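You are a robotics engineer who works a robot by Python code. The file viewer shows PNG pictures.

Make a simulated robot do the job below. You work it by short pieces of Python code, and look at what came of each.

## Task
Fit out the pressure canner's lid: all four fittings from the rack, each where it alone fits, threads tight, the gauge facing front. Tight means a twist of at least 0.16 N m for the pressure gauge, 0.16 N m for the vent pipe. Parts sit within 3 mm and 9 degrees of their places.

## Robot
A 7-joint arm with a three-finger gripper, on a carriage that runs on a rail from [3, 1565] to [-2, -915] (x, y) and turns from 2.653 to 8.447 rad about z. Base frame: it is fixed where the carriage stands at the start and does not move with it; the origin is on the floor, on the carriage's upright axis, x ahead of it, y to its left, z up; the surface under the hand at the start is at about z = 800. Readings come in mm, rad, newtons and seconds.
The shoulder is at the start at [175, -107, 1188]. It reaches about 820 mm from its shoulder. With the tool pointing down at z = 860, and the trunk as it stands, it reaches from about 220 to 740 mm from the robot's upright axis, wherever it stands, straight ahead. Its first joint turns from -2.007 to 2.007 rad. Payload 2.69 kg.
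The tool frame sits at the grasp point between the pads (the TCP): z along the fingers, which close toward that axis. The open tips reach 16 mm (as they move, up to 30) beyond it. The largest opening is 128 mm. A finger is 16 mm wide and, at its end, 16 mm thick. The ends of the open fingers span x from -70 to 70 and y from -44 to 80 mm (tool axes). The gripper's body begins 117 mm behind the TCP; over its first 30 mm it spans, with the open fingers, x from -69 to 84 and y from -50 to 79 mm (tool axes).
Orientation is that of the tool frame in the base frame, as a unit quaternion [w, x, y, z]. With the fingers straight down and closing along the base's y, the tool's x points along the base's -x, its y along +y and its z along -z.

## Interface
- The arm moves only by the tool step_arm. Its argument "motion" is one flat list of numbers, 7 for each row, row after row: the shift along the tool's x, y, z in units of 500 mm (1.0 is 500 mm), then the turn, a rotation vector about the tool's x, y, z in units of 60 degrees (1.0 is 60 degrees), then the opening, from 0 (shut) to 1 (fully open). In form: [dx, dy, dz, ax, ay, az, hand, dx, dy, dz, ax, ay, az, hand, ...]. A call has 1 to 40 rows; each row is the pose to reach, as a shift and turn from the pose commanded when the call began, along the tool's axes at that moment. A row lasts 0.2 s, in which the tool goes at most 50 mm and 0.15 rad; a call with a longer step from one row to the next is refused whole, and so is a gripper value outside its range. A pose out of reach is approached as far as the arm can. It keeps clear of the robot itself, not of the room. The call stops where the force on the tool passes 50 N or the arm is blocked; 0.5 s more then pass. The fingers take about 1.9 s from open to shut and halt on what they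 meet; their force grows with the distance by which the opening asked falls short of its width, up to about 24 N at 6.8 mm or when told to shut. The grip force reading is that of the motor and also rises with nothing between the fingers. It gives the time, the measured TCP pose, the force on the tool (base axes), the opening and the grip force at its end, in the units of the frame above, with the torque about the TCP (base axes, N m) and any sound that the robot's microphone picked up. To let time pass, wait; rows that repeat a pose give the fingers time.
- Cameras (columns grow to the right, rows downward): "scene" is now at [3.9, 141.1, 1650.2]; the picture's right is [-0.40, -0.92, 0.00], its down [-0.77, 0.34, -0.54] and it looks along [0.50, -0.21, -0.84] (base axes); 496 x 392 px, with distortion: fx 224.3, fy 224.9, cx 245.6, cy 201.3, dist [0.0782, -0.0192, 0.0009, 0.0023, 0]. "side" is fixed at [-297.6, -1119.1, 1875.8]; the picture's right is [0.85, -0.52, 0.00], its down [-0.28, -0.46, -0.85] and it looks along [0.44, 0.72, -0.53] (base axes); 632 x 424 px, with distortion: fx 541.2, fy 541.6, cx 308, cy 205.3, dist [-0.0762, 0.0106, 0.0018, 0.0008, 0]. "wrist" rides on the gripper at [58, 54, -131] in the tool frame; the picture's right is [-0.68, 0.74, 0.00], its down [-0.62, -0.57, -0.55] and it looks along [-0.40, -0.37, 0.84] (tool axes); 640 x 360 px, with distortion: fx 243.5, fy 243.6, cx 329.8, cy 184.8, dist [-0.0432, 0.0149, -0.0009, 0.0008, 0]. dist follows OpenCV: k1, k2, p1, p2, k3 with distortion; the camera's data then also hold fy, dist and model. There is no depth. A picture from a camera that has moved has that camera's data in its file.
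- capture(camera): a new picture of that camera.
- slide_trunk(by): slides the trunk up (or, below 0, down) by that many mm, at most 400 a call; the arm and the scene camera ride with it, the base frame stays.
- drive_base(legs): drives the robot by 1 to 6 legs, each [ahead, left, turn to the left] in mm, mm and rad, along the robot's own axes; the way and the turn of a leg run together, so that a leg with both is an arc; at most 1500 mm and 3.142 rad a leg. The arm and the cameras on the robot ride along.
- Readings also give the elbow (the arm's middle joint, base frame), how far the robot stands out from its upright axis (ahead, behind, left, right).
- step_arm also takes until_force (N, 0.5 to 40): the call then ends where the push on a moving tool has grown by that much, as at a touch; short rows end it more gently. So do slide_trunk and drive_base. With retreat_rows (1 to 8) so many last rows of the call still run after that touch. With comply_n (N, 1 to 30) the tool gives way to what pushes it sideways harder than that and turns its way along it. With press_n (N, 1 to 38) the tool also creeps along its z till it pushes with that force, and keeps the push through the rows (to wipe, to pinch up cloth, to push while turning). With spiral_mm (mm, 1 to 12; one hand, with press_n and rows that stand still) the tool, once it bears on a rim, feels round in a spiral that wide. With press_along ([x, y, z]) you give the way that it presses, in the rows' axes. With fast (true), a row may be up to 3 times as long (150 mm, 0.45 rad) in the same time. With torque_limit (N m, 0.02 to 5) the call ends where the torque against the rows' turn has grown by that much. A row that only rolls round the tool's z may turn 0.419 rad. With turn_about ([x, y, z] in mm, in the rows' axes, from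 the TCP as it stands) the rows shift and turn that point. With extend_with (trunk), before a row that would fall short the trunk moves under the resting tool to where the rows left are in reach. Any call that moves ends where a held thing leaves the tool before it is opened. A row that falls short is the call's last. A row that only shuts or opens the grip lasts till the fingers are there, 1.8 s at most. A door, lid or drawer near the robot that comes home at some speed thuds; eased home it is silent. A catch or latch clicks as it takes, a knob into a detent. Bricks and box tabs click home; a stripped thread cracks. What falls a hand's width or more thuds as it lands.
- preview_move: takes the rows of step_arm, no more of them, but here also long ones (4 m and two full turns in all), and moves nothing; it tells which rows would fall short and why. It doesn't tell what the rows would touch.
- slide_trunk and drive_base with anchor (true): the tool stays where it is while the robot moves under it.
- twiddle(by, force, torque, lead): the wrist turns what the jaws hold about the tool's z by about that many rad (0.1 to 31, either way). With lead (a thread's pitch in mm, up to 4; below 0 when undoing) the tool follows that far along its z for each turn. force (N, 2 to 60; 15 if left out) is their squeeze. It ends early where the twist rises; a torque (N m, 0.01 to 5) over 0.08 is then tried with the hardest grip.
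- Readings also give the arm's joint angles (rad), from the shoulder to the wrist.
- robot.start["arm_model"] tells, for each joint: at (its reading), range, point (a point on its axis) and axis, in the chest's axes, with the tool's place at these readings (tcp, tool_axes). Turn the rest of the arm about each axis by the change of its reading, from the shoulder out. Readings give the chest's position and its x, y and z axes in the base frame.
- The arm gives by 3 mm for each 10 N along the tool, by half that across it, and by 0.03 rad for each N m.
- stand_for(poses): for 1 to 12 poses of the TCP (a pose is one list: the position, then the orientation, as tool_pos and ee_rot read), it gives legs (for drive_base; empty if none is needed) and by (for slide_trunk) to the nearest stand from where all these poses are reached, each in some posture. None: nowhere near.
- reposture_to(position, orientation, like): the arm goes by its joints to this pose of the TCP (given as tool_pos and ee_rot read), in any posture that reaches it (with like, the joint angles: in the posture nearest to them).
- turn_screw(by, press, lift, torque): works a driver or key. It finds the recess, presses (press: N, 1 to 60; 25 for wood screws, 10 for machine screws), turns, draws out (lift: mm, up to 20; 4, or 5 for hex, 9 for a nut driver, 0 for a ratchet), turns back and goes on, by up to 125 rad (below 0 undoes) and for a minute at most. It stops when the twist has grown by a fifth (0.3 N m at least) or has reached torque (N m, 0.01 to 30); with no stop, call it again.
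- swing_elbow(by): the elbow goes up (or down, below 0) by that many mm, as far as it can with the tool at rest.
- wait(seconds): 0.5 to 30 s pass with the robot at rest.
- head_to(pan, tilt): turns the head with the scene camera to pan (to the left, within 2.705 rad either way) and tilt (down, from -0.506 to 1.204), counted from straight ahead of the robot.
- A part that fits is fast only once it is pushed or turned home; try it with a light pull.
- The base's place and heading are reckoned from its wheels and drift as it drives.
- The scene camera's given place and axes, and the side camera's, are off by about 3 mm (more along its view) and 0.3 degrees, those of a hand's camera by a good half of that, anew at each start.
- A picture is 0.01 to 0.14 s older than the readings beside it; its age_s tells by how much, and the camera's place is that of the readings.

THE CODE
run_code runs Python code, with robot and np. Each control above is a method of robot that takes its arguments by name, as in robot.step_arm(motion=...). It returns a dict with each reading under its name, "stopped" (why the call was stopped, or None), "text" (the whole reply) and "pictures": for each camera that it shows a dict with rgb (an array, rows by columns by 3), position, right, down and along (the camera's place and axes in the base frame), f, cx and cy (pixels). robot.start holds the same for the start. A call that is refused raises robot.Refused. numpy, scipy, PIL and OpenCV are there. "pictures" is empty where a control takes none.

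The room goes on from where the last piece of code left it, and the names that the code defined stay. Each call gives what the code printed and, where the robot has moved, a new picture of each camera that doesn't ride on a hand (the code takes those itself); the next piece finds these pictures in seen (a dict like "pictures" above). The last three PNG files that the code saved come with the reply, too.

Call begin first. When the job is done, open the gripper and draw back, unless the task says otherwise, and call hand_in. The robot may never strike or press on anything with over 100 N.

Request:
begin()

```text
The code runs in /workdir/runs/start0.
clock: 0.0
tool_pos: [467.8, -158.7, 1205.8]
ee_rot: [0.001, 0.0, 1.0, 0.0]
ft_force: [0.3, 0.1, -0.2]
wrist_torque: [0.02, -0.01, -0.05]
opening: 127.9
gripper_force: 0.1
joint angles: [0.749, -0.572, 0.089, 1.655, -0.506, 1.674, -0.681]
elbow: [235.0, -116.7, 1493.0]
trunk travel left (down, up): [-825.0, 165.0]
robot x, y, heading: [0.1, 2.3, -0.003]
stands out: [547.0, 218.0, 1776.0, 1125.0]
chest position: [0.2, -0.4, 1206.9]
chest axes: [[1.0, 0.0, 0.0], [0.0, 1.0, 0.0], [0.0, 0.0, 1.0]]
head pan, tilt: [-0.41, 1.0]
at 0 s; pictures: scene, side
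```

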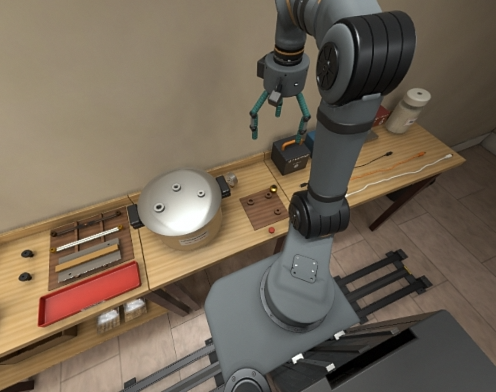

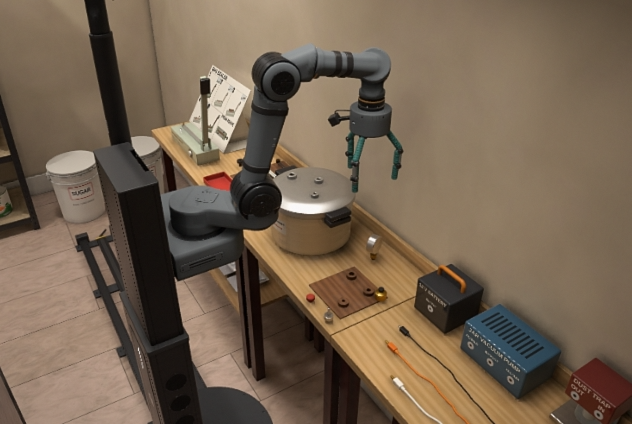

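```python
import numpy as np, cv2
from PIL import Image
print(robot.start.keys())
print(robot.start['text'])
print(robot.start['arm_model'])
for k,p in robot.start['pictures'].items():
    print(k,{a:b for a,b in p.items() if a!='rgb'})
def save(img,name,crop=None,s=1):
    if crop is not None:
        x0,y0,x1,y1=crop; img=img[y0:y1,x0:x1]
    if s!=1: img=cv2.resize(img,None,fx=s,fy=s,interpolation=cv2.INTER_CUBIC)
    Image.fromarray(img).save(name)
P=robot.start['pictures']
save(P['scene']['rgb'],'a.png',(120,140,320,270),5)
save(P['side']['rgb'],'b.png',(250,150,420,340),5)
r=robot.capture(camera='wrist')
print({a:b for a,b in r['pictures']['wrist'].items() if a!='rgb'})
save(r['pictures']['wrist']['rgb'],'c.png',None,2)
```

```text
dict_keys(['stopped', 'text', 'clock', 'tool_pos', 'ee_rot', 'ft_force', 'wrist_torque', 'opening', 'gripper_force', 'joint angles', 'elbow', 'trunk travel left (down, up)', 'robot x, y, heading', 'stands out', 'chest position', 'chest axes', 'head pan, tilt', 'pictures', 'arm_model'])
clock: 0.0
tool_pos: [467.8, -158.7, 1205.8]
ee_rot: [0.001, 0.0, 1.0, 0.0]
ft_force: [0.3, 0.1, -0.2]
wrist_torque: [0.02, -0.01, -0.05]
opening: 127.9
gripper_force: 0.1
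joint angles: [0.749, -0.572, 0.089, 1.655, -0.506, 1.674, -0.681]
elbow: [235.0, -116.7, 1493.0]
trunk travel left (down, up): [-825.0, 165.0]
robot x, y, heading: [0.1, 2.3, -0.003]
stands out: [547.0, 218.0, 1776.0, 1125.0]
chest position: [0.2, -0.4, 1206.9]
chest axes: [[1.0, 0.0, 0.0], [0.0, 1.0, 0.0], [0.0, 0.0, 1.0]]
head pan, tilt: [-0.41, 1.0]
{'at': [0.7491, -0.57247, 0.08849, 1.65527, -0.50527, 1.6736, -0.6812], 'range': [[-1.95477, 1.95477], [-2.35619, 2.35619], [-0.31416, 2.70526], [0.03491, 2.56563], [-2.86234, 2.86234], [-2.86234, 2.86234], [-3.00197, 3.00197]], 'point': [[60.0, 0.0, -100.0], [175.0, -106.9, -20.0], [175.0, -106.9, 0.0], [234.4, -117.5, 283.0], [312.7, -131.5, 304.7], [466.4, -159.0, 277.4], [466.5, -158.9, 207.4]], 'axis': [[0.0, 0.0, -1.0], [0.0, 0.0, -1.0], [0.1758, 0.9844, 0.0], [0.1758, 0.9844, 0.0], [0.9697, -0.1732, -0.1722], [0.5472, 0.6719, -0.4991], [0.0012, 0.0006, -1.0]], 'slides': [False, False, False, False, False, False, False], 'tcp': [466.7, -158.8, -2.6], 'tool_axes': [[-1.0, 0.0019, -0.0012], [0.0019, 1.0, 0.0006], [0.0012, 0.0006, -1.0]]}
scene {'position': array([   3.9,  141.1, 1650.2]), 'right': array([-0.3983, -0.9173,  0.    ]), 'down': array([-0.7722,  0.3353, -0.5397]), 'along': array([ 0.4951, -0.215 , -0.8418]), 'f': 224.3, 'cx': 245.6, 'cy': 201.3, 'fy': 224.9, 'dist': array([ 0.0782, -0.0192,  0.0009,  0.0023,  0.    ]), 'model': 'radial', 'age_s': 0.082}
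wrist {'position': array([ 408. , -105.9, 1336.7]), 'right': array([0.6769, 0.736 , 0.0024]), 'down': array([ 0.6146, -0.5671,  0.5483]), 'along': array([ 0.405 , -0.3697, -0.8363]), 'f': 243.5, 'cx': 329.8, 'cy': 184.8, 'fy': 243.6, 'dist': array([-0.0432,  0.0149, -0.0009,  0.0008,  0.    ]), 'model': 'radial', 'age_s': 0.084}
side {'position': array([ -297.6, -1119.1,  1875.8]), 'right': array([ 0.8519, -0.5237,  0.    ]), 'down': array([-0.2798, -0.4552, -0.8453]), 'along': array([ 0.4427,  0.7201, -0.5343]), 'f': 541.2, 'cx': 308.0, 'cy': 205.3, 'fy': 541.6, 'dist': array([-0.0762,  0.0106,  0.0018,  0.0008,  0.    ]), 'model': 'radial', 'age_s': 0.102}
{'position': array([ 408. , -105.9, 1336.7]), 'right': array([0.6769, 0.736 , 0.0024]), 'down': array([ 0.6146, -0.5671,  0.5483]), 'along': array([ 0.405 , -0.3697, -0.8363]), 'f': 243.5, 'cx': 329.8, 'cy': 184.8, 'fy': 243.6, 'dist': array([-0.0432,  0.0149, -0.0009,  0.0008,  0.    ]), 'model': 'radial', 'age_s': 0.084}
at 0 s; pictures: a.png, b.png, c.png
```

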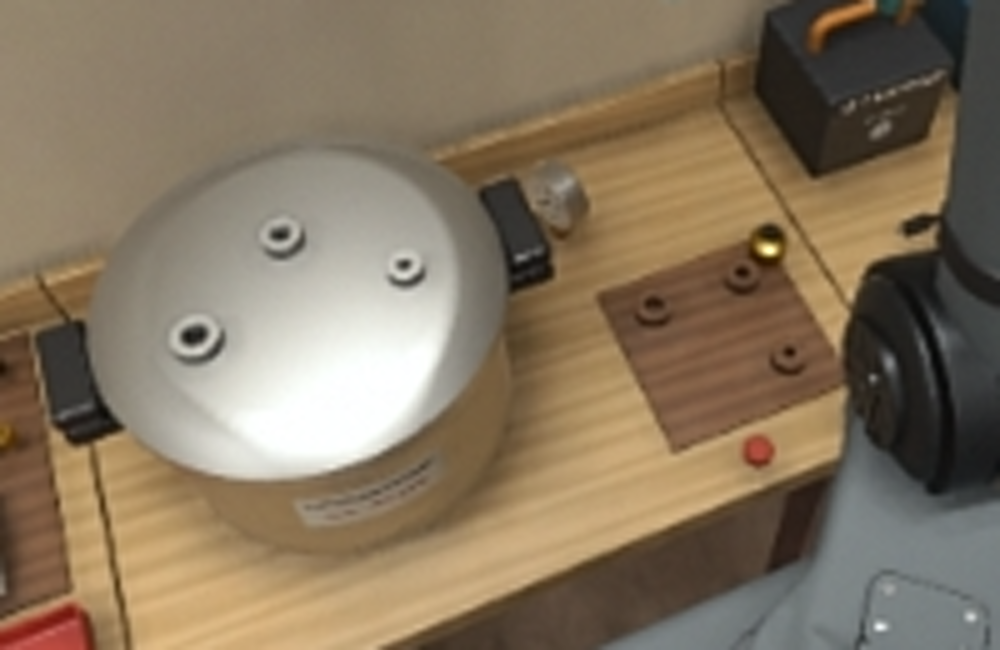

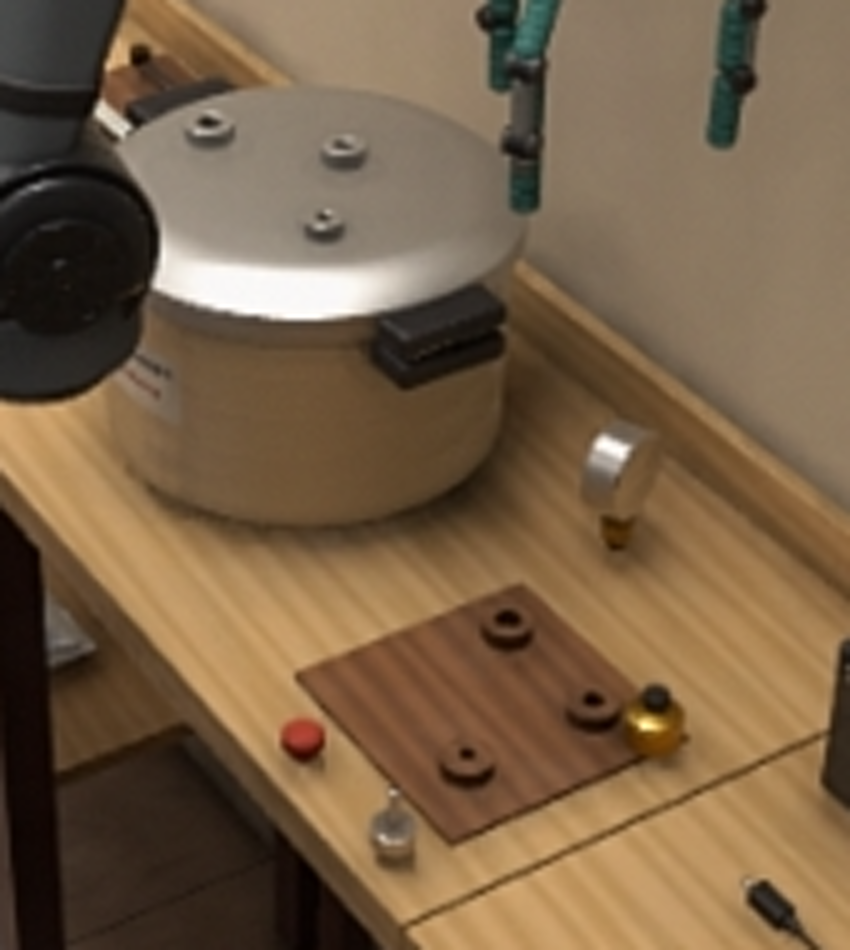

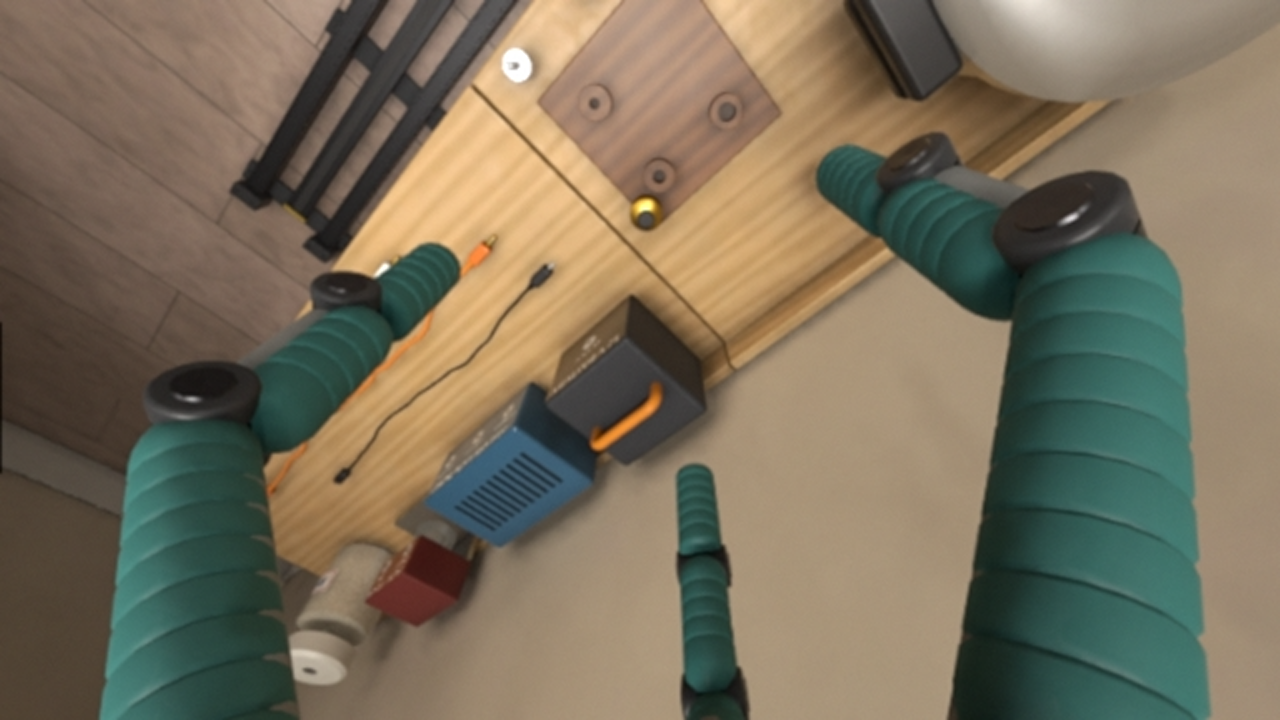

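```python
from scipy.spatial.transform import Rotation as Rot
from scipy.optimize import least_squares
np.set_printoptions(precision=2,suppress=True,linewidth=160)
def Kof(p): return np.array([[p['f'],0,p['cx']],[0,p.get('fy',p['f']),p['cy']],[0,0,1.]])
def Rof(p): return np.array([p['right'],p['down'],p['along']])
def ray(p,u,v):
    n=cv2.undistortPointsIter(np.array([[[u,v]]],float),Kof(p),np.array(p['dist'],float),None,None,(cv2.TERM_CRITERIA_COUNT|cv2.TERM_CRITERIA_EPS,50,1e-9))[0,0]
    d=Rof(p).T@np.array([n[0],n[1],1.]); return np.array(p['position'],float),d/np.linalg.norm(d)
def proj(p,X):
    X=np.atleast_2d(np.array(X,float)); c=(X-p['position'])@Rof(p).T
    uv,_=cv2.projectPoints(c.reshape(-1,1,3),np.zeros(3),np.zeros(3),Kof(p),np.array(p['dist'],float))
    return uv.reshape(-1,2)
def onz(p,u,v,z):
    o,d=ray(p,u,v); return o+d*(z-o[2])/d[2]
def tri(obs):
    A=np.zeros((3,3));b=np.zeros(3);rs=[ray(*o) for o in obs]
    for o,d in rs:
        M=np.eye(3)-np.outer(d,d);A+=M;b+=M@o
    X=np.linalg.solve(A,b)
    return X,np.array([np.linalg.norm(np.cross(X-o,d)) for o,d in rs])
S0=P['scene'];D0=P['side'];W0=r['pictures']['wrist']
def a_(u,v): return (S0,120+(u+.5)/5-.5,140+(v+.5)/5-.5)
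def b_(u,v): return (D0,250+(u+.5)/5-.5,150+(v+.5)/5-.5)
def c_(u,v): return (W0,(u+.5)/2-.5,(v+.5)/2-.5)
for n,o in dict(bigboss=[a_(196,335),b_(210,123)],midboss=[a_(282,234),b_(344,145)],smallboss=[a_(405,265),b_(324,218)],
  gauge=[a_(553,196),b_(620,470)],weight=[a_(768,234),b_(657,695),c_(647,220)],red=[a_(758,450),b_(303,735)],vent=[b_(393,835),c_(517,65)],
  r1=[a_(652,305),b_(507,620),c_(727,112)],r2=[a_(742,272),b_(593,700),c_(659,176)],r3=[a_(789,353),b_(466,755),c_(594,103)],
  c1=[a_(598,296),b_(523,585),c_(781,114)],c2=[a_(675,449),b_(297,678)]).items(): print(n,*tri(o))
```

```text
bigboss [ 480.85  250.78 1002.91] [0.31 0.31]
midboss [ 540.02  178.02 1003.63] [0.29 0.29]
smallboss [ 479.58  106.31 1003.74] [0.4 0.4]
gauge [607.8  -45.93 855.16] [0.99 0.99]
weight [ 506.71 -212.73  835.76] [0.47 1.08 0.73]
red [ 328.12 -113.7   814.26] [0.16 0.16]
vent [ 326.18 -207.99  813.42] [1.86 1.86]
r1 [488.14 -90.7  816.03] [1.74 1.26 2.22]
r2 [ 487.38 -178.62  817.16] [1.86 1.32 2.63]
r3 [ 396.61 -178.44  817.09] [1.29 1.31 2.15]
c1 [527.1  -53.12 800.76] [1.43 1.66 2.83]
c2 [360.97 -54.95 800.16] [0.85 0.85]
at 0 s; pictures: none, as the robot has not moved
```

```python
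def q2R(q): return Rot.from_quat([q[1],q[2],q[3],q[0]]).as_matrix()
def R2q(R):
    q=Rot.from_matrix(R).as_quat(); return [q[3],q[0],q[1],q[2]]
RD=np.diag([-1.,1,-1])
def Rz(d): return Rot.from_euler('z',d,degrees=True).as_matrix()
def Rdown(yaw): return Rz(yaw)@RD
class St: pass
st=St(); st.r=robot.start; st.hand=1.0
def upd(r,show=True):
    st.r=r
    if show: rep()
    return r
def cur(): return np.array(st.r['tool_pos'],float),q2R(st.r['ee_rot'])
def yawof(R):
    M=R@RD.T; return np.degrees(np.arctan2(M[1,0]-M[0,1],M[0,0]+M[1,1]))
def rep():
    r=st.r;p,R=cur()
    print('t',r['clock'],'pos',p,'yaw %.1f'%yawof(R),'zax',np.round(R[:,2]*1000),'F',r['ft_force'],'T',r['wrist_torque'],'op',r['opening'],'gf',r['gripper_force'],'j',r['joint angles'],'STOP' if r['stopped'] else '',r['stopped'] or '')
def mkrows(p,R,hand,step=40,astep=0.13,p0=None,R0=None):
    if p0 is None: p0,R0=cur()
    d=R0.T@(np.array(p,float)-p0); rv=Rot.from_matrix(R0.T@R).as_rotvec()
    n=int(max(1,np.ceil(np.linalg.norm(d)/step),np.ceil(np.linalg.norm(rv)/astep)))
    return [list(d*k/n/500)+list(rv*k/n/(np.pi/3))+[hand] for k in range(1,n+1)]
def flat(rows): return [float(x) for r in rows for x in r]
def move(p=None,R=None,hand=None,step=40,astep=0.13,show=True,**kw):
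    p0,R0=cur()
    if p is None:p=p0
    if R is None:R=R0
    if hand is not None: st.hand=hand
    rows=mkrows(p,R,st.hand,step,astep)
    while len(rows)>40:
        r=upd(robot.step_arm(motion=flat(rows[:40]),**kw),False)
        if r['stopped']: rep(); return r
        rows=mkrows(p,R,st.hand,step,astep)
    return upd(robot.step_arm(motion=flat(rows),**kw),show)
def prev(p,R):
    print(robot.preview_move(motion=flat(mkrows(p,R,st.hand)))['text'])
pics={}
def cap(name,cam='wrist',s=2,crop=None,sv=True):
    p=robot.capture(camera=cam)['pictures'][cam]; p['tcp']=cur(); pics[name]=p
    if sv: save(p['rgb'],name+'.png',crop,s)
    return p
prev([430,-160,960],Rdown(0))
move([430,-160,1000],Rdown(0))
print(st.r['text'])
cap('w1')
```

```text
every row is in reach
t 1.7 pos [ 429.4 -159.5  999.6] yaw -0.1 zax [    0.     0. -1000.] F [0.4, -0.4, 0.1] T [0.01, 0.0, 0.03] op 127.9 gf 0.0 j [0.805, -0.628, 0.321, 2.334, -0.143, 0.564, -0.318]  
clock: 1.7
tool_pos: [429.4, -159.5, 999.6]
ee_rot: [0.0, 0.001, 1.0, 0.0]
ft_force: [0.4, -0.4, 0.1]
wrist_torque: [0.01, 0.0, 0.03]
opening: 127.9
gripper_force: 0.0
joint angles: [0.805, -0.628, 0.321, 2.334, -0.143, 0.564, -0.318]
elbow: [289.7, -134.2, 1467.8]
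joints allow a turn about the tool's z of: [3.665, -2.793]
trunk travel left (down, up): [-825.0, 165.0]
robot x, y, heading: [0.1, 2.3, -0.003]
stands out: [509.0, 218.0, 1776.0, 1125.0]
chest position: [0.1, -0.4, 1206.9]
chest axes: [[1.0, 0.0, 0.0], [0.0, 1.0, 0.0], [0.0, 0.0, 1.0]]
head pan, tilt: [-0.41, 1.0]
at 2 s; pictures: scene, side, w1.png
```

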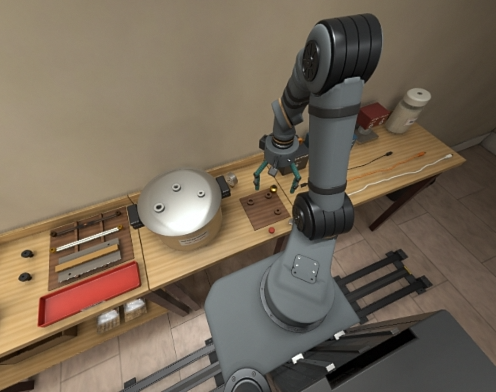

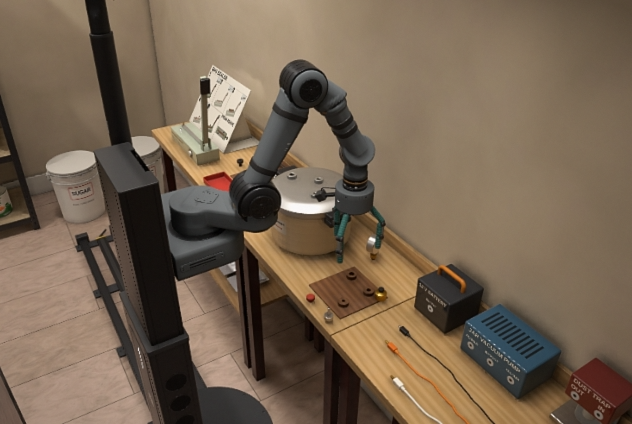

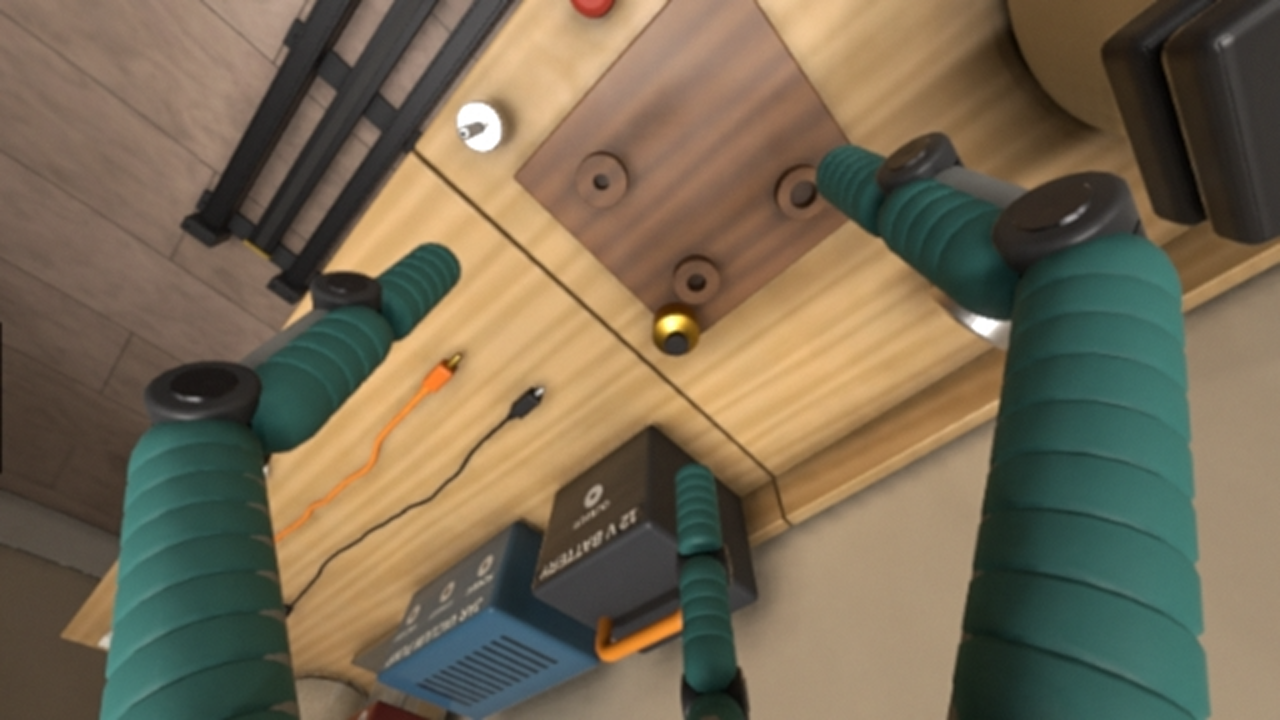

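```python
S=seen['scene'];D=seen['side']
for uv in [(205,310),(213,283),(280,252),(360,320)]: print(uv,onz(S,*uv,1060))
for uv in [(100,302),(200,270),(330,213),(0,358)]: print('edge',uv,onz(S,*uv,800))
for uv in [(242,232),(243,258),(178,275),(175,250)]:
    o,d=ray(D,*uv); print(uv,[o+d*(y-o[1])/d[1] for y in (-130,-150)])
save(D['rgb'],'a.png',(80,120,420,380),3)
```

```text
(205, 310) [ 111.32  198.9  1060.  ]
(213, 283) [ 160.65  162.5  1060.  ]
(280, 252) [ 164.23  -30.31 1060.  ]
(360, 320) [ -45.28 -120.43 1060.  ]
edge (100, 302) [329.7  540.79 800.  ]
edge (200, 270) [293.03 201.5  800.  ]
edge (330, 213) [ 304.63 -385.48  800.  ]
edge (0, 358) [290.47 814.49 800.  ]
(242, 232) [array([ 124.29, -130.  , 1127.74]), array([ 115.76, -150.  , 1142.87])]
(243, 258) [array([ 121.38, -130.  , 1050.19]), array([ 112.91, -150.  , 1066.89])]
(178, 275) [array([ -45.62, -130.  , 1067.76]), array([ -50.71, -150.  , 1084.1 ])]
(175, 250) [array([ -42.93, -130.  , 1139.48]), array([ -48.08, -150.  , 1154.37])]
at 2 s; pictures: a.png
```

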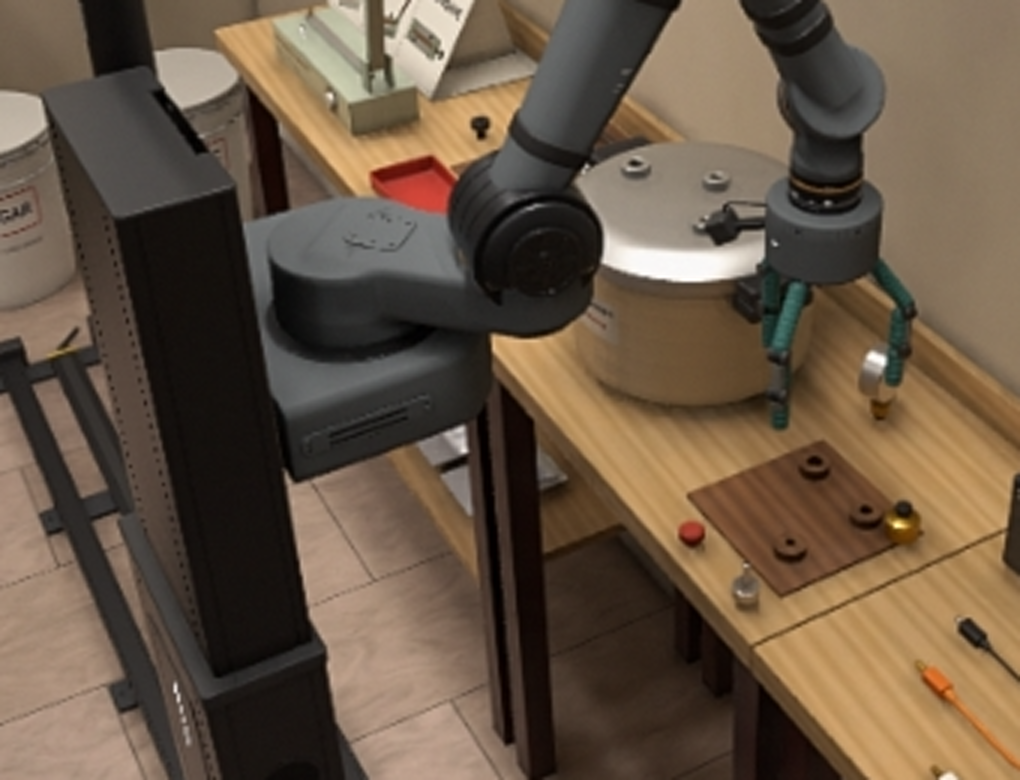

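```python
prev([330,-190,880],Rdown(0))
move([330,-190,960],Rdown(0))
move([330,-190,880],Rdown(0))
cap('w2')
```

```text
every row is in reach
t 2.8 pos [ 328.9 -190.3  959.6] yaw -0.1 zax [    6.    -0. -1000.] F [0.0, -0.5, -0.1] T [-0.01, 0.0, 0.01] op 127.9 gf 0.1 j [1.197, -0.991, 0.377, 2.585, -0.047, 0.204, -0.26]  
t 3.6 pos [ 329.7 -191.5  880.9] yaw -0.1 zax [   -6.     2. -1000.] F [-0.6, 0.3, -0.2] T [-0.03, -0.01, 0.01] op 127.9 gf 0.1 j [1.286, -1.108, 0.641, 2.515, 0.024, -0.009, -0.197]
at 4 s; pictures: scene, side, w2.png
```

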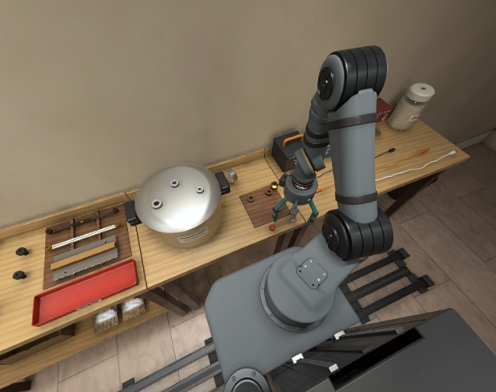

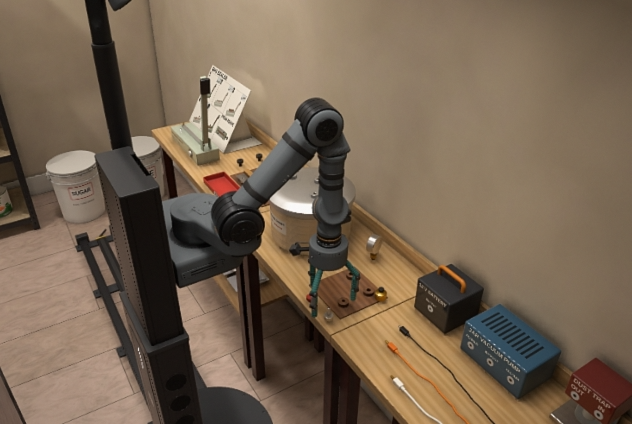

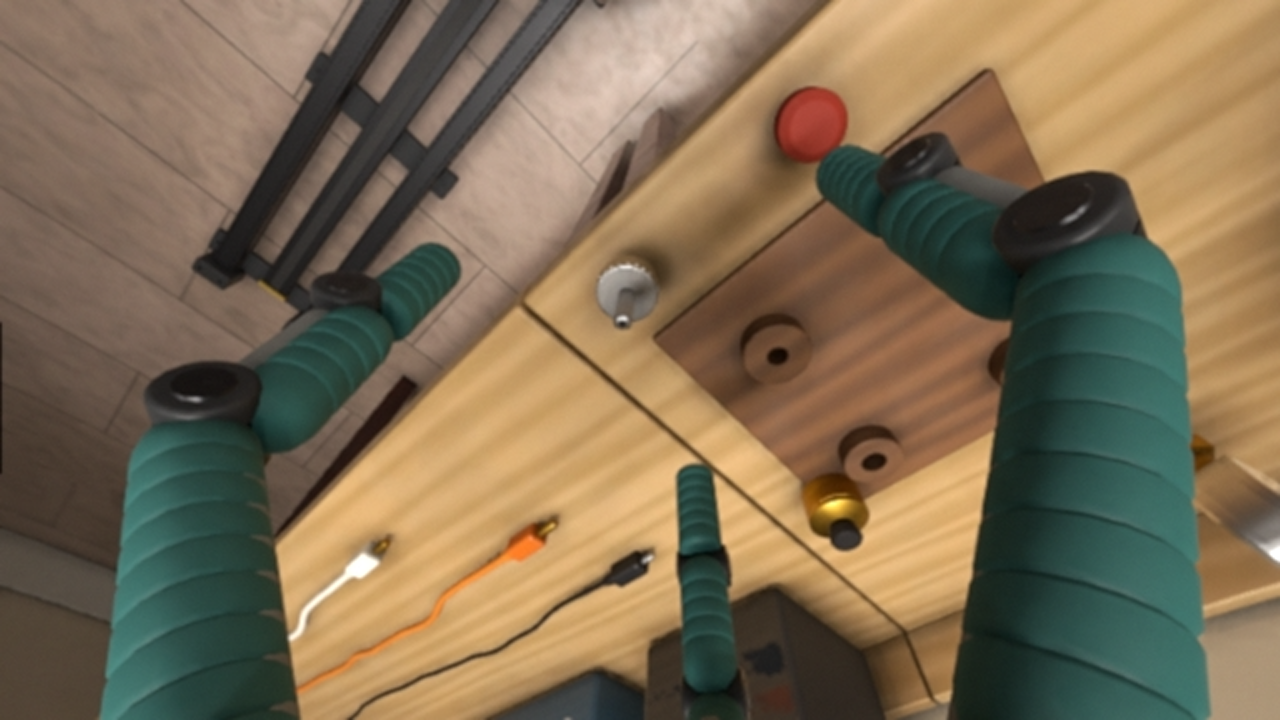

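```python
move([350,-290,900],Rdown(0))
move([350,-290,900],Rdown(66))
move([350,-290,900],Rdown(132))
move([350,-290,850],Rdown(132))
p=cap('w3',sv=False)
def saver(p,name,crop=None,s=2):
    img=p['rgb']
    if crop is not None:
        x0,y0,x1,y1=crop; img=img[y0:y1,x0:x1]
    save(img[::-1,::-1].copy(),name,None,s)
save(p['rgb'],'a.png',None,2)
```

```text
t 4.7 pos [ 351.6 -287.2  899.8] yaw 0.3 zax [    2.     2. -1000.] F [0.8, -0.6, 0.0] T [0.0, -0.02, -0.02] op 127.9 gf 0.1 j [1.382, -0.909, 0.635, 2.238, -0.077, 0.312, -0.559]  
t 6.9 pos [ 348.1 -291.   900.3] yaw 65.9 zax [    0.    -4. -1000.] F [0.8, -0.4, -0.1] T [-0.02, 0.0, -0.01] op 127.9 gf 0.1 j [1.428, -0.962, 0.641, 2.22, -0.098, 0.321, -1.681]  
t 9.1 pos [ 350.7 -290.7  900.8] yaw 132.2 zax [   -3.    -1. -1000.] F [0.5, 0.5, -1.0] T [-0.03, 0.04, -0.01] op 127.9 gf 0.1 j [1.52, -1.08, 0.681, 2.145, -0.094, 0.367, -2.84]  
t 9.9 pos [ 350.  -290.3  848.3] yaw 131.9 zax [   -3.     3. -1000.] F [-0.9, 0.5, 0.2] T [-0.01, -0.03, 0.01] op 127.9 gf 0.1 j [1.524, -1.086, 0.852, 2.117, -0.052, 0.204, -2.791]
at 10 s; pictures: scene, side, a.png
```

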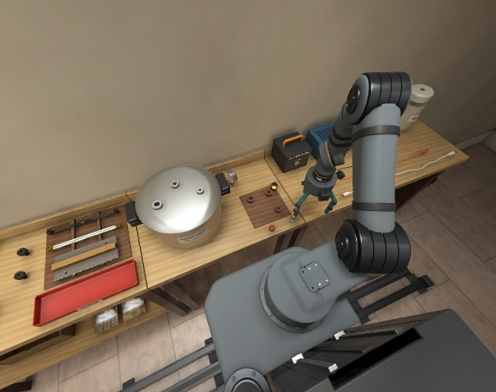

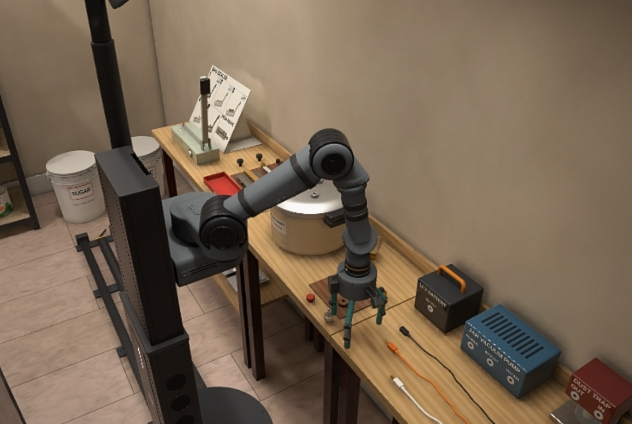

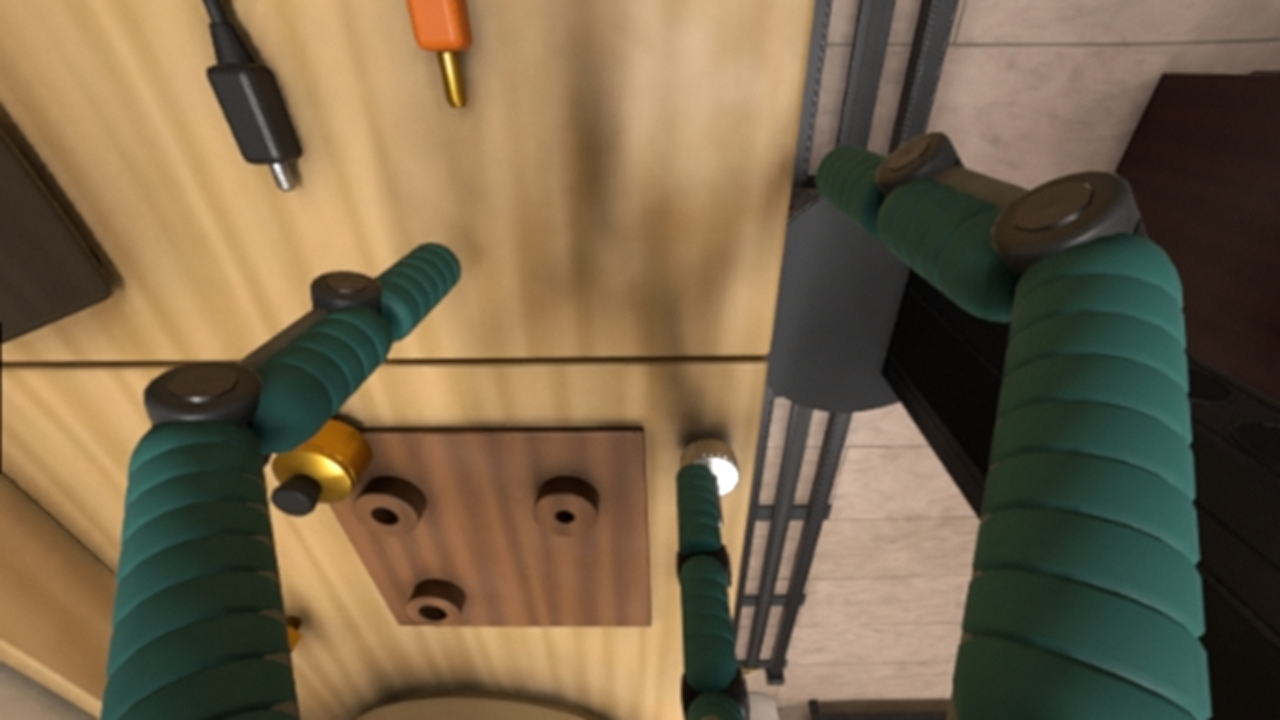

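```python
move([354,-300,850],Rdown(132),step=5)
move([360,-315,880],Rdown(132),step=15)
p=cap('w4',sv=False)
save(p['rgb'],'a.png',None,2)
saver(p,'b.png',(300,180,440,330),7)
```

```text
t 10.7 pos [ 354.6 -300.2  851.2] yaw 131.9 zax [   -0.     4. -1000.] F [0.1, 0.5, 1.1] T [-0.03, 0.0, 0.03] op 127.9 gf 0.1 j [1.52, -1.058, 0.852, 2.089, -0.059, 0.236, -2.824]  
t 11.9 pos [ 359.1 -315.6  881.3] yaw 132.1 zax [    3.    -8. -1000.] F [0.5, -0.5, 0.1] T [0.03, -0.01, 0.02] op 127.9 gf 0.1 j [1.506, -1.009, 0.766, 2.068, -0.101, 0.347, -2.876]
at 12 s; pictures: scene, side, a.png, b.png
```

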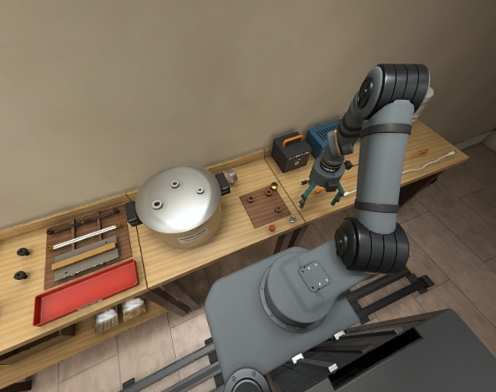

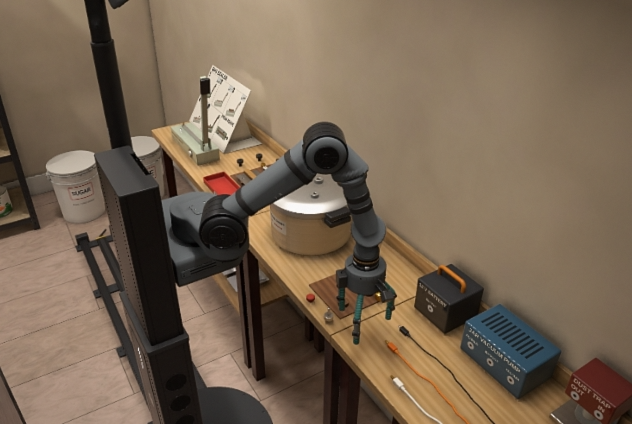

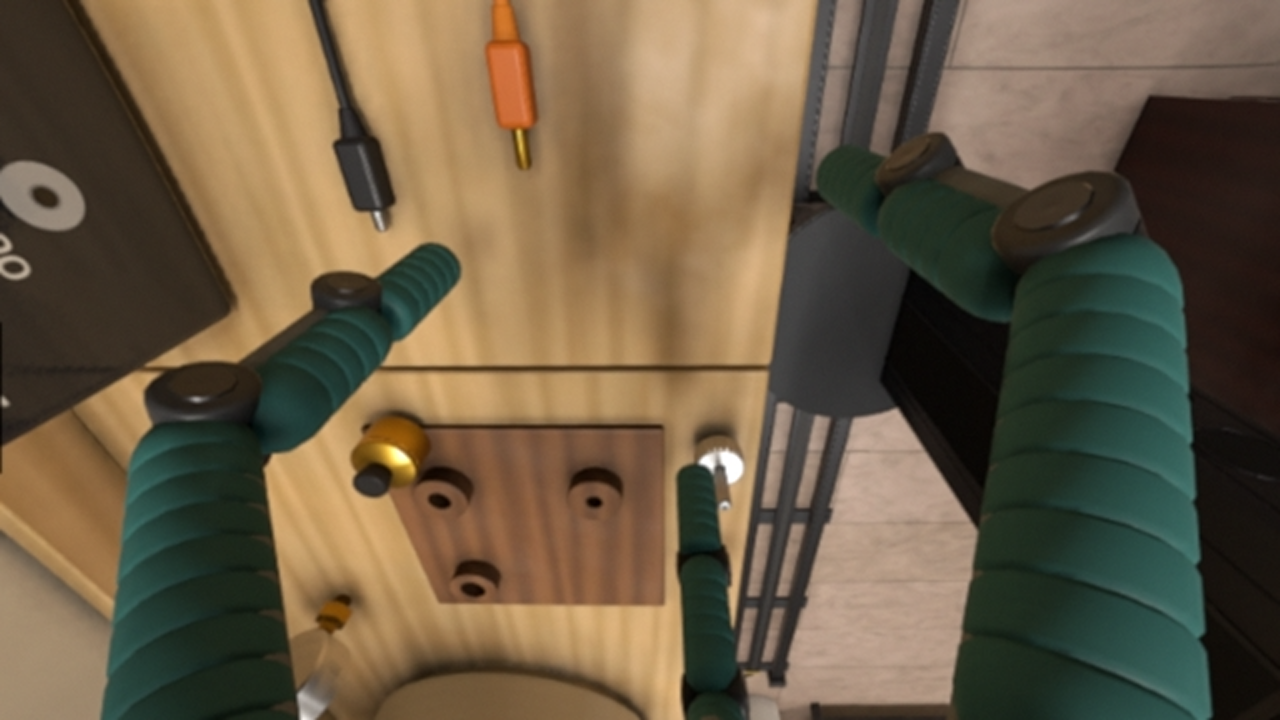

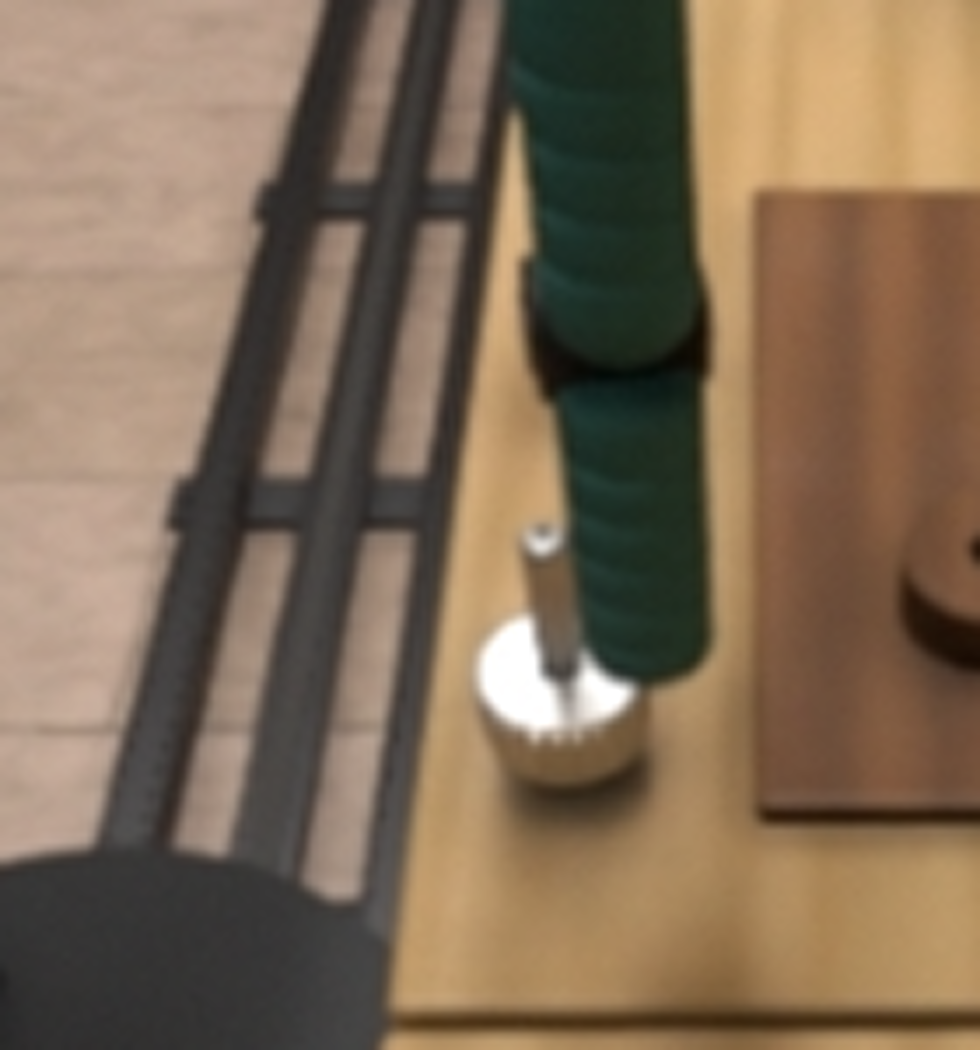

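```python
def zoom(p,X,half=30,s=10,marks=None):
    u,v=proj(p,X)[0] if len(X)==3 else X
    x0=int(round(u))-half;y0=int(round(v))-half
    M=np.array([[s,0,(-x0+.5)*s-.5],[0,s,(-y0+.5)*s-.5]],float)
    img=cv2.warpAffine(p['rgb'],M,(2*half*s,2*half*s),flags=cv2.INTER_CUBIC)
    img=np.ascontiguousarray(img)
    if marks is not None:
        for pts,col in marks:
            for a,b in proj(p,pts):
                cv2.circle(img,(int(round((a-x0+.5)*s-.5)),int(round((b-y0+.5)*s-.5))),1,col,-1)
    return img,(x0,y0,s)
Z={}
def panel(names,X,half=30,s=10,marks=None,out='a.png',cols=3):
    ims=[]
    for i,n in enumerate(names):
        im,t=zoom(pics[n],X,half,s,marks);cv2.putText(im,n,(5,20),0,.6,(0,255,255),2);ims.append(im)
        Z[(out,n)]=(t,(i%cols)*2*half*s,(i//cols)*2*half*s)
    cols=min(cols,len(ims))
    while len(ims)%cols: ims.append(np.zeros_like(ims[0]))
    Image.fromarray(np.vstack([np.hstack(ims[i:i+cols]) for i in range(0,len(ims),cols)])).save(out)
def px(n,a,b,out='a.png'):
    (x0,y0,s),ox,oy=Z[(out,n)]
    return (pics[n],x0+(a-ox+.5)/s-.5,y0+(b-oy+.5)/s-.5)
def circ(c,r,n=48,ax=(0,0,1)):
    ax=np.array(ax,float);ax/=np.linalg.norm(ax)
    e1=np.cross(ax,[1,0,0] if abs(ax[0])<.9 else [0,1,0]);e1/=np.linalg.norm(e1);e2=np.cross(ax,e1)
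    t=np.linspace(0,2*np.pi,n,endpoint=False)
    return np.array(c,float)+r*(np.outer(np.cos(t),e1)+np.outer(np.sin(t),e2))
pics['w0']=W0;pics['s0']=S0;pics['d0']=D0
panel(['w1','w2','w4','d0'],[326,-208,825],half=25,s=10,cols=2)
```

```text
at 12 s; pictures: a.png
```

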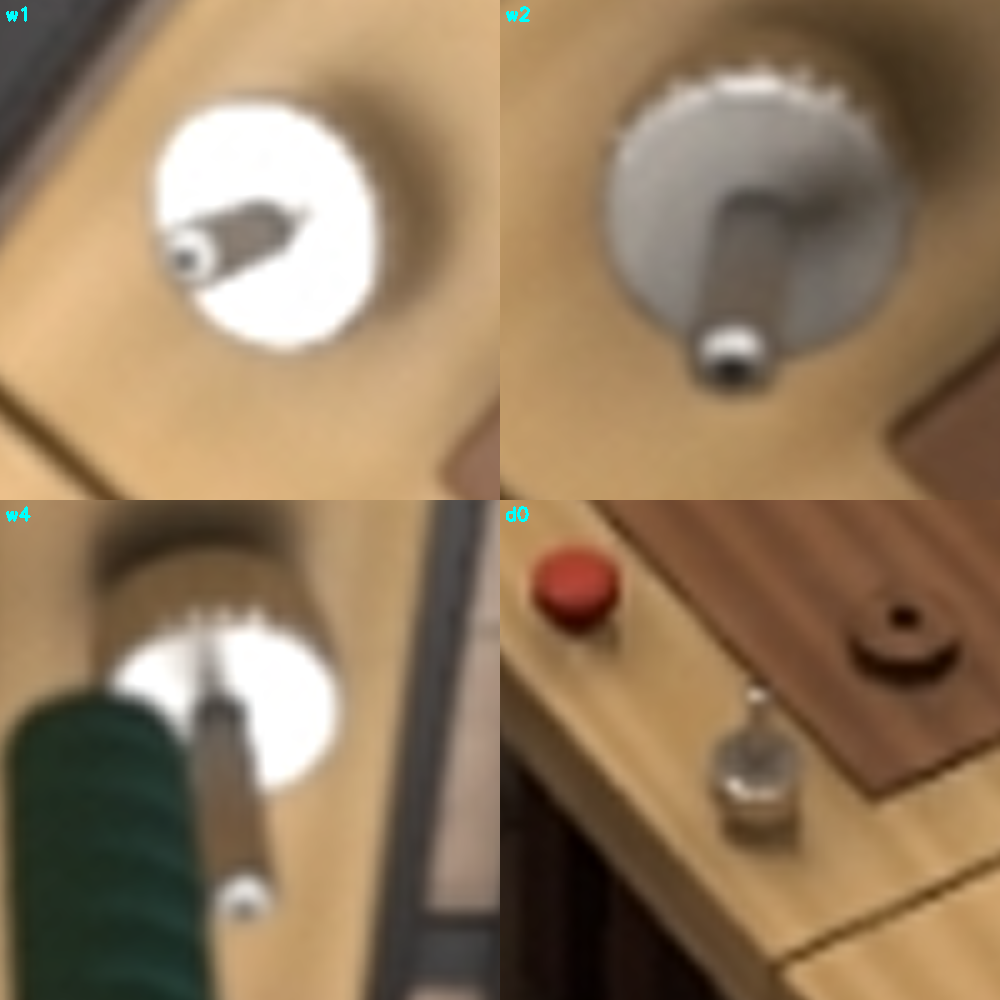

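```python
vt,e=tri([px('w1',185,260),px('w2',731,366),px('w4',244,905)]);print(vt,e)
vc,e=tri([px('w1',268,226),px('w2',757,218),px('w4',221,712)]);print(vc,e)
for n,a,b in [('w2',603,215),('w2',912,218),('w4',342,712)]:
    print(np.linalg.norm(onz(*px(n,a,b),vc[2])-vc))
# rack rings for calibration
def o2(n,u,v): return (pics[n],(u+.5)/2-.5,(v+.5)/2-.5)
print('r3',*tri([o2('w1',601,182),o2('w2',778,355),o2('w3',565,516),o2('w4',594,502)]))
print('r2',*tri([o2('w1',696,283),o2('w2',874,461),o2('w3',384,516),o2('w4',439,501)]))
print('corner',*tri([o2('w1',514,177),o2('w2',654,339),o2('w3',644,431),o2('w4',663,429)]))
print('wt top',*tri([o2('w1',677,344),o2('w2',846,538),o2('w3',293,499),o2('w4',370,483)]))
print('red',*tri([o2('w2',812,124),b_(303,735)]))
panel(['w1','w2','w3','w4'],[507,-212,825],half=30,s=8,cols=2)
```

```text
[ 326.16 -207.19  845.39] [2.   1.53 2.9 ]
[ 326.12 -206.87  818.01] [1.83 1.36 2.52]
14.650826296140018
12.026294250528503
10.657575112822228
r3 [ 397.64 -177.98  815.81] [2.99 1.14 1.56 2.27]
r2 [ 489.02 -178.8   816.15] [3.43 0.35 1.74 2.03]
corner [ 357.47 -220.32  801.18] [2.39 1.47 1.3  1.93]
wt top [ 507.41 -214.5   836.87] [4.05 0.77 1.62 2.21]
red [ 326.66 -112.13  812.95] [2. 2.]
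at 12 s; pictures: a.png
```

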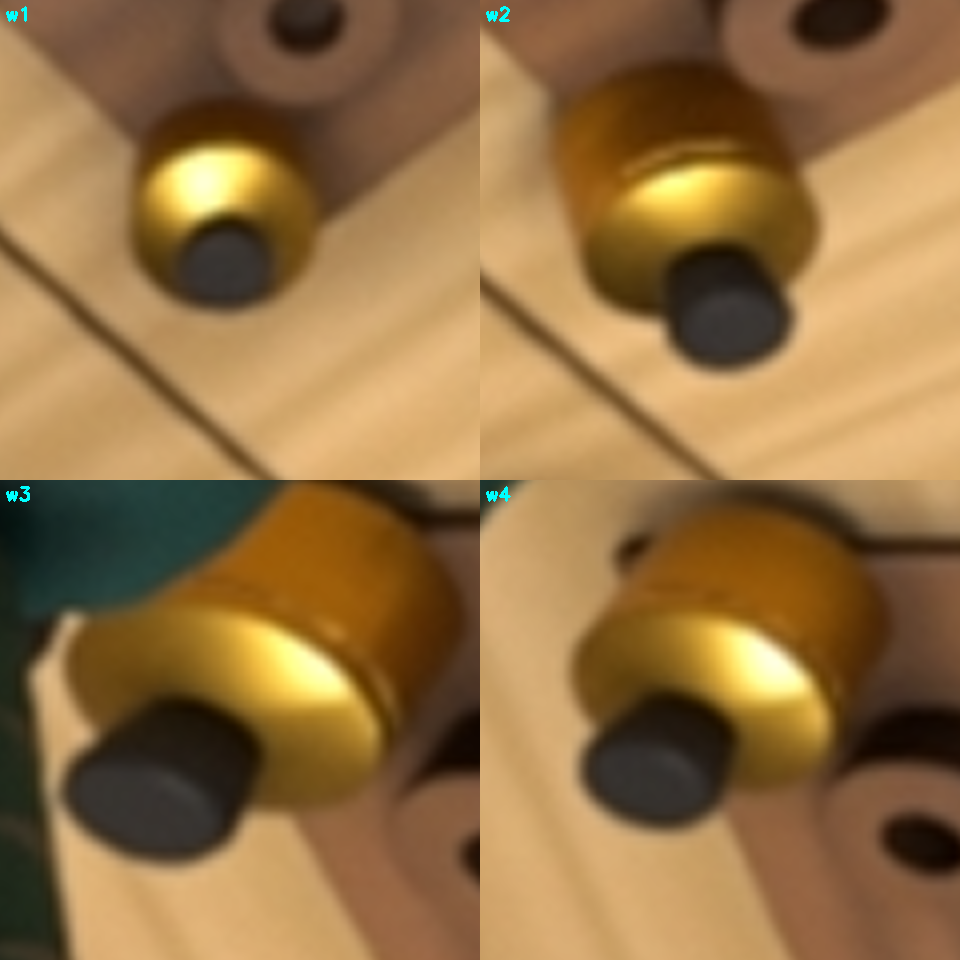

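```python
st.cmd=cur()
def move(p=None,R=None,hand=None,step=40,astep=0.13,show=True,hold=0,**kw):
    p0,R0=st.cmd
    p=p0 if p is None else np.array(p,float)
    if R is None:R=R0
    if hand is not None: st.hand=hand
    rows=mkrows(p,R,st.hand,step,astep,p0,R0)
    assert len(rows)+hold<=40,len(rows)
    rows+= [rows[-1]]*hold
    r=upd(robot.step_arm(motion=flat(rows),**kw),show)
    pm,Rm=cur()
    if r['stopped'] or kw.get('press_n') or kw.get('comply_n'): st.cmd=cur()
    else:
        st.cmd=(p,R)
        if show: print('   err',pm-p,np.round(Rot.from_matrix(Rm@R.T).as_rotvec()*1000))
    return r
def prev(p,R):
    print(robot.preview_move(motion=flat(mkrows(p,R,st.hand,40,.13,*st.cmd)))['text'])
move([380,-290,960],Rdown(132))
move([440,-200,990],Rdown(60))
cap('w5',sv=False)
move([520,-140,990],Rdown(60))
cap('w6')
move([590,-110,960],Rdown(90))
cap('w7')
```

```text
t 12.9 pos [ 381.9 -288.6  958. ] yaw 131.6 zax [    2.    -1. -1000.] F [0.0, -0.3, 0.2] T [0.03, -0.03, -0.03] op 127.9 gf 0.1 j [1.415, -0.991, 0.529, 2.072, -0.157, 0.623, -2.882]  
   err [ 1.9  1.4 -2. ] [-1. -2. -7.]
t 15.2 pos [ 441.4 -199.5  988.6] yaw 59.6 zax [   -3.     1. -1000.] F [0.3, 0.8, -0.3] T [-0.06, -0.01, 0.01] op 127.9 gf 0.0 j [1.154, -0.979, 0.436, 2.053, -0.199, 0.761, -1.41]  
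   err [ 1.4  0.5 -1.4] [ 1.  3. -7.]
t 17.0 pos [ 521.2 -139.5  988.6] yaw 59.8 zax [   -4.     2. -1000.] F [-0.7, -0.4, 0.4] T [0.04, 0.01, 0.01] op 127.9 gf 0.0 j [0.941, -0.906, 0.562, 1.81, -0.236, 0.901, -1.316]  
   err [ 1.2  0.5 -1.4] [ 2.  4. -3.]
t 18.6 pos [ 591.3 -109.3  956.4] yaw 89.7 zax [   -4.     1. -1000.] F [-0.3, 0.1, -0.5] T [-0.02, -0.04, 0.01] op 127.9 gf 0.1 j [0.798, -0.805, 0.777, 1.532, -0.26, 0.976, -1.817]  
   err [ 1.3  0.7 -3.6] [ 1.  4. -6.]
at 19 s; pictures: scene, side, w6.png, w7.png
```

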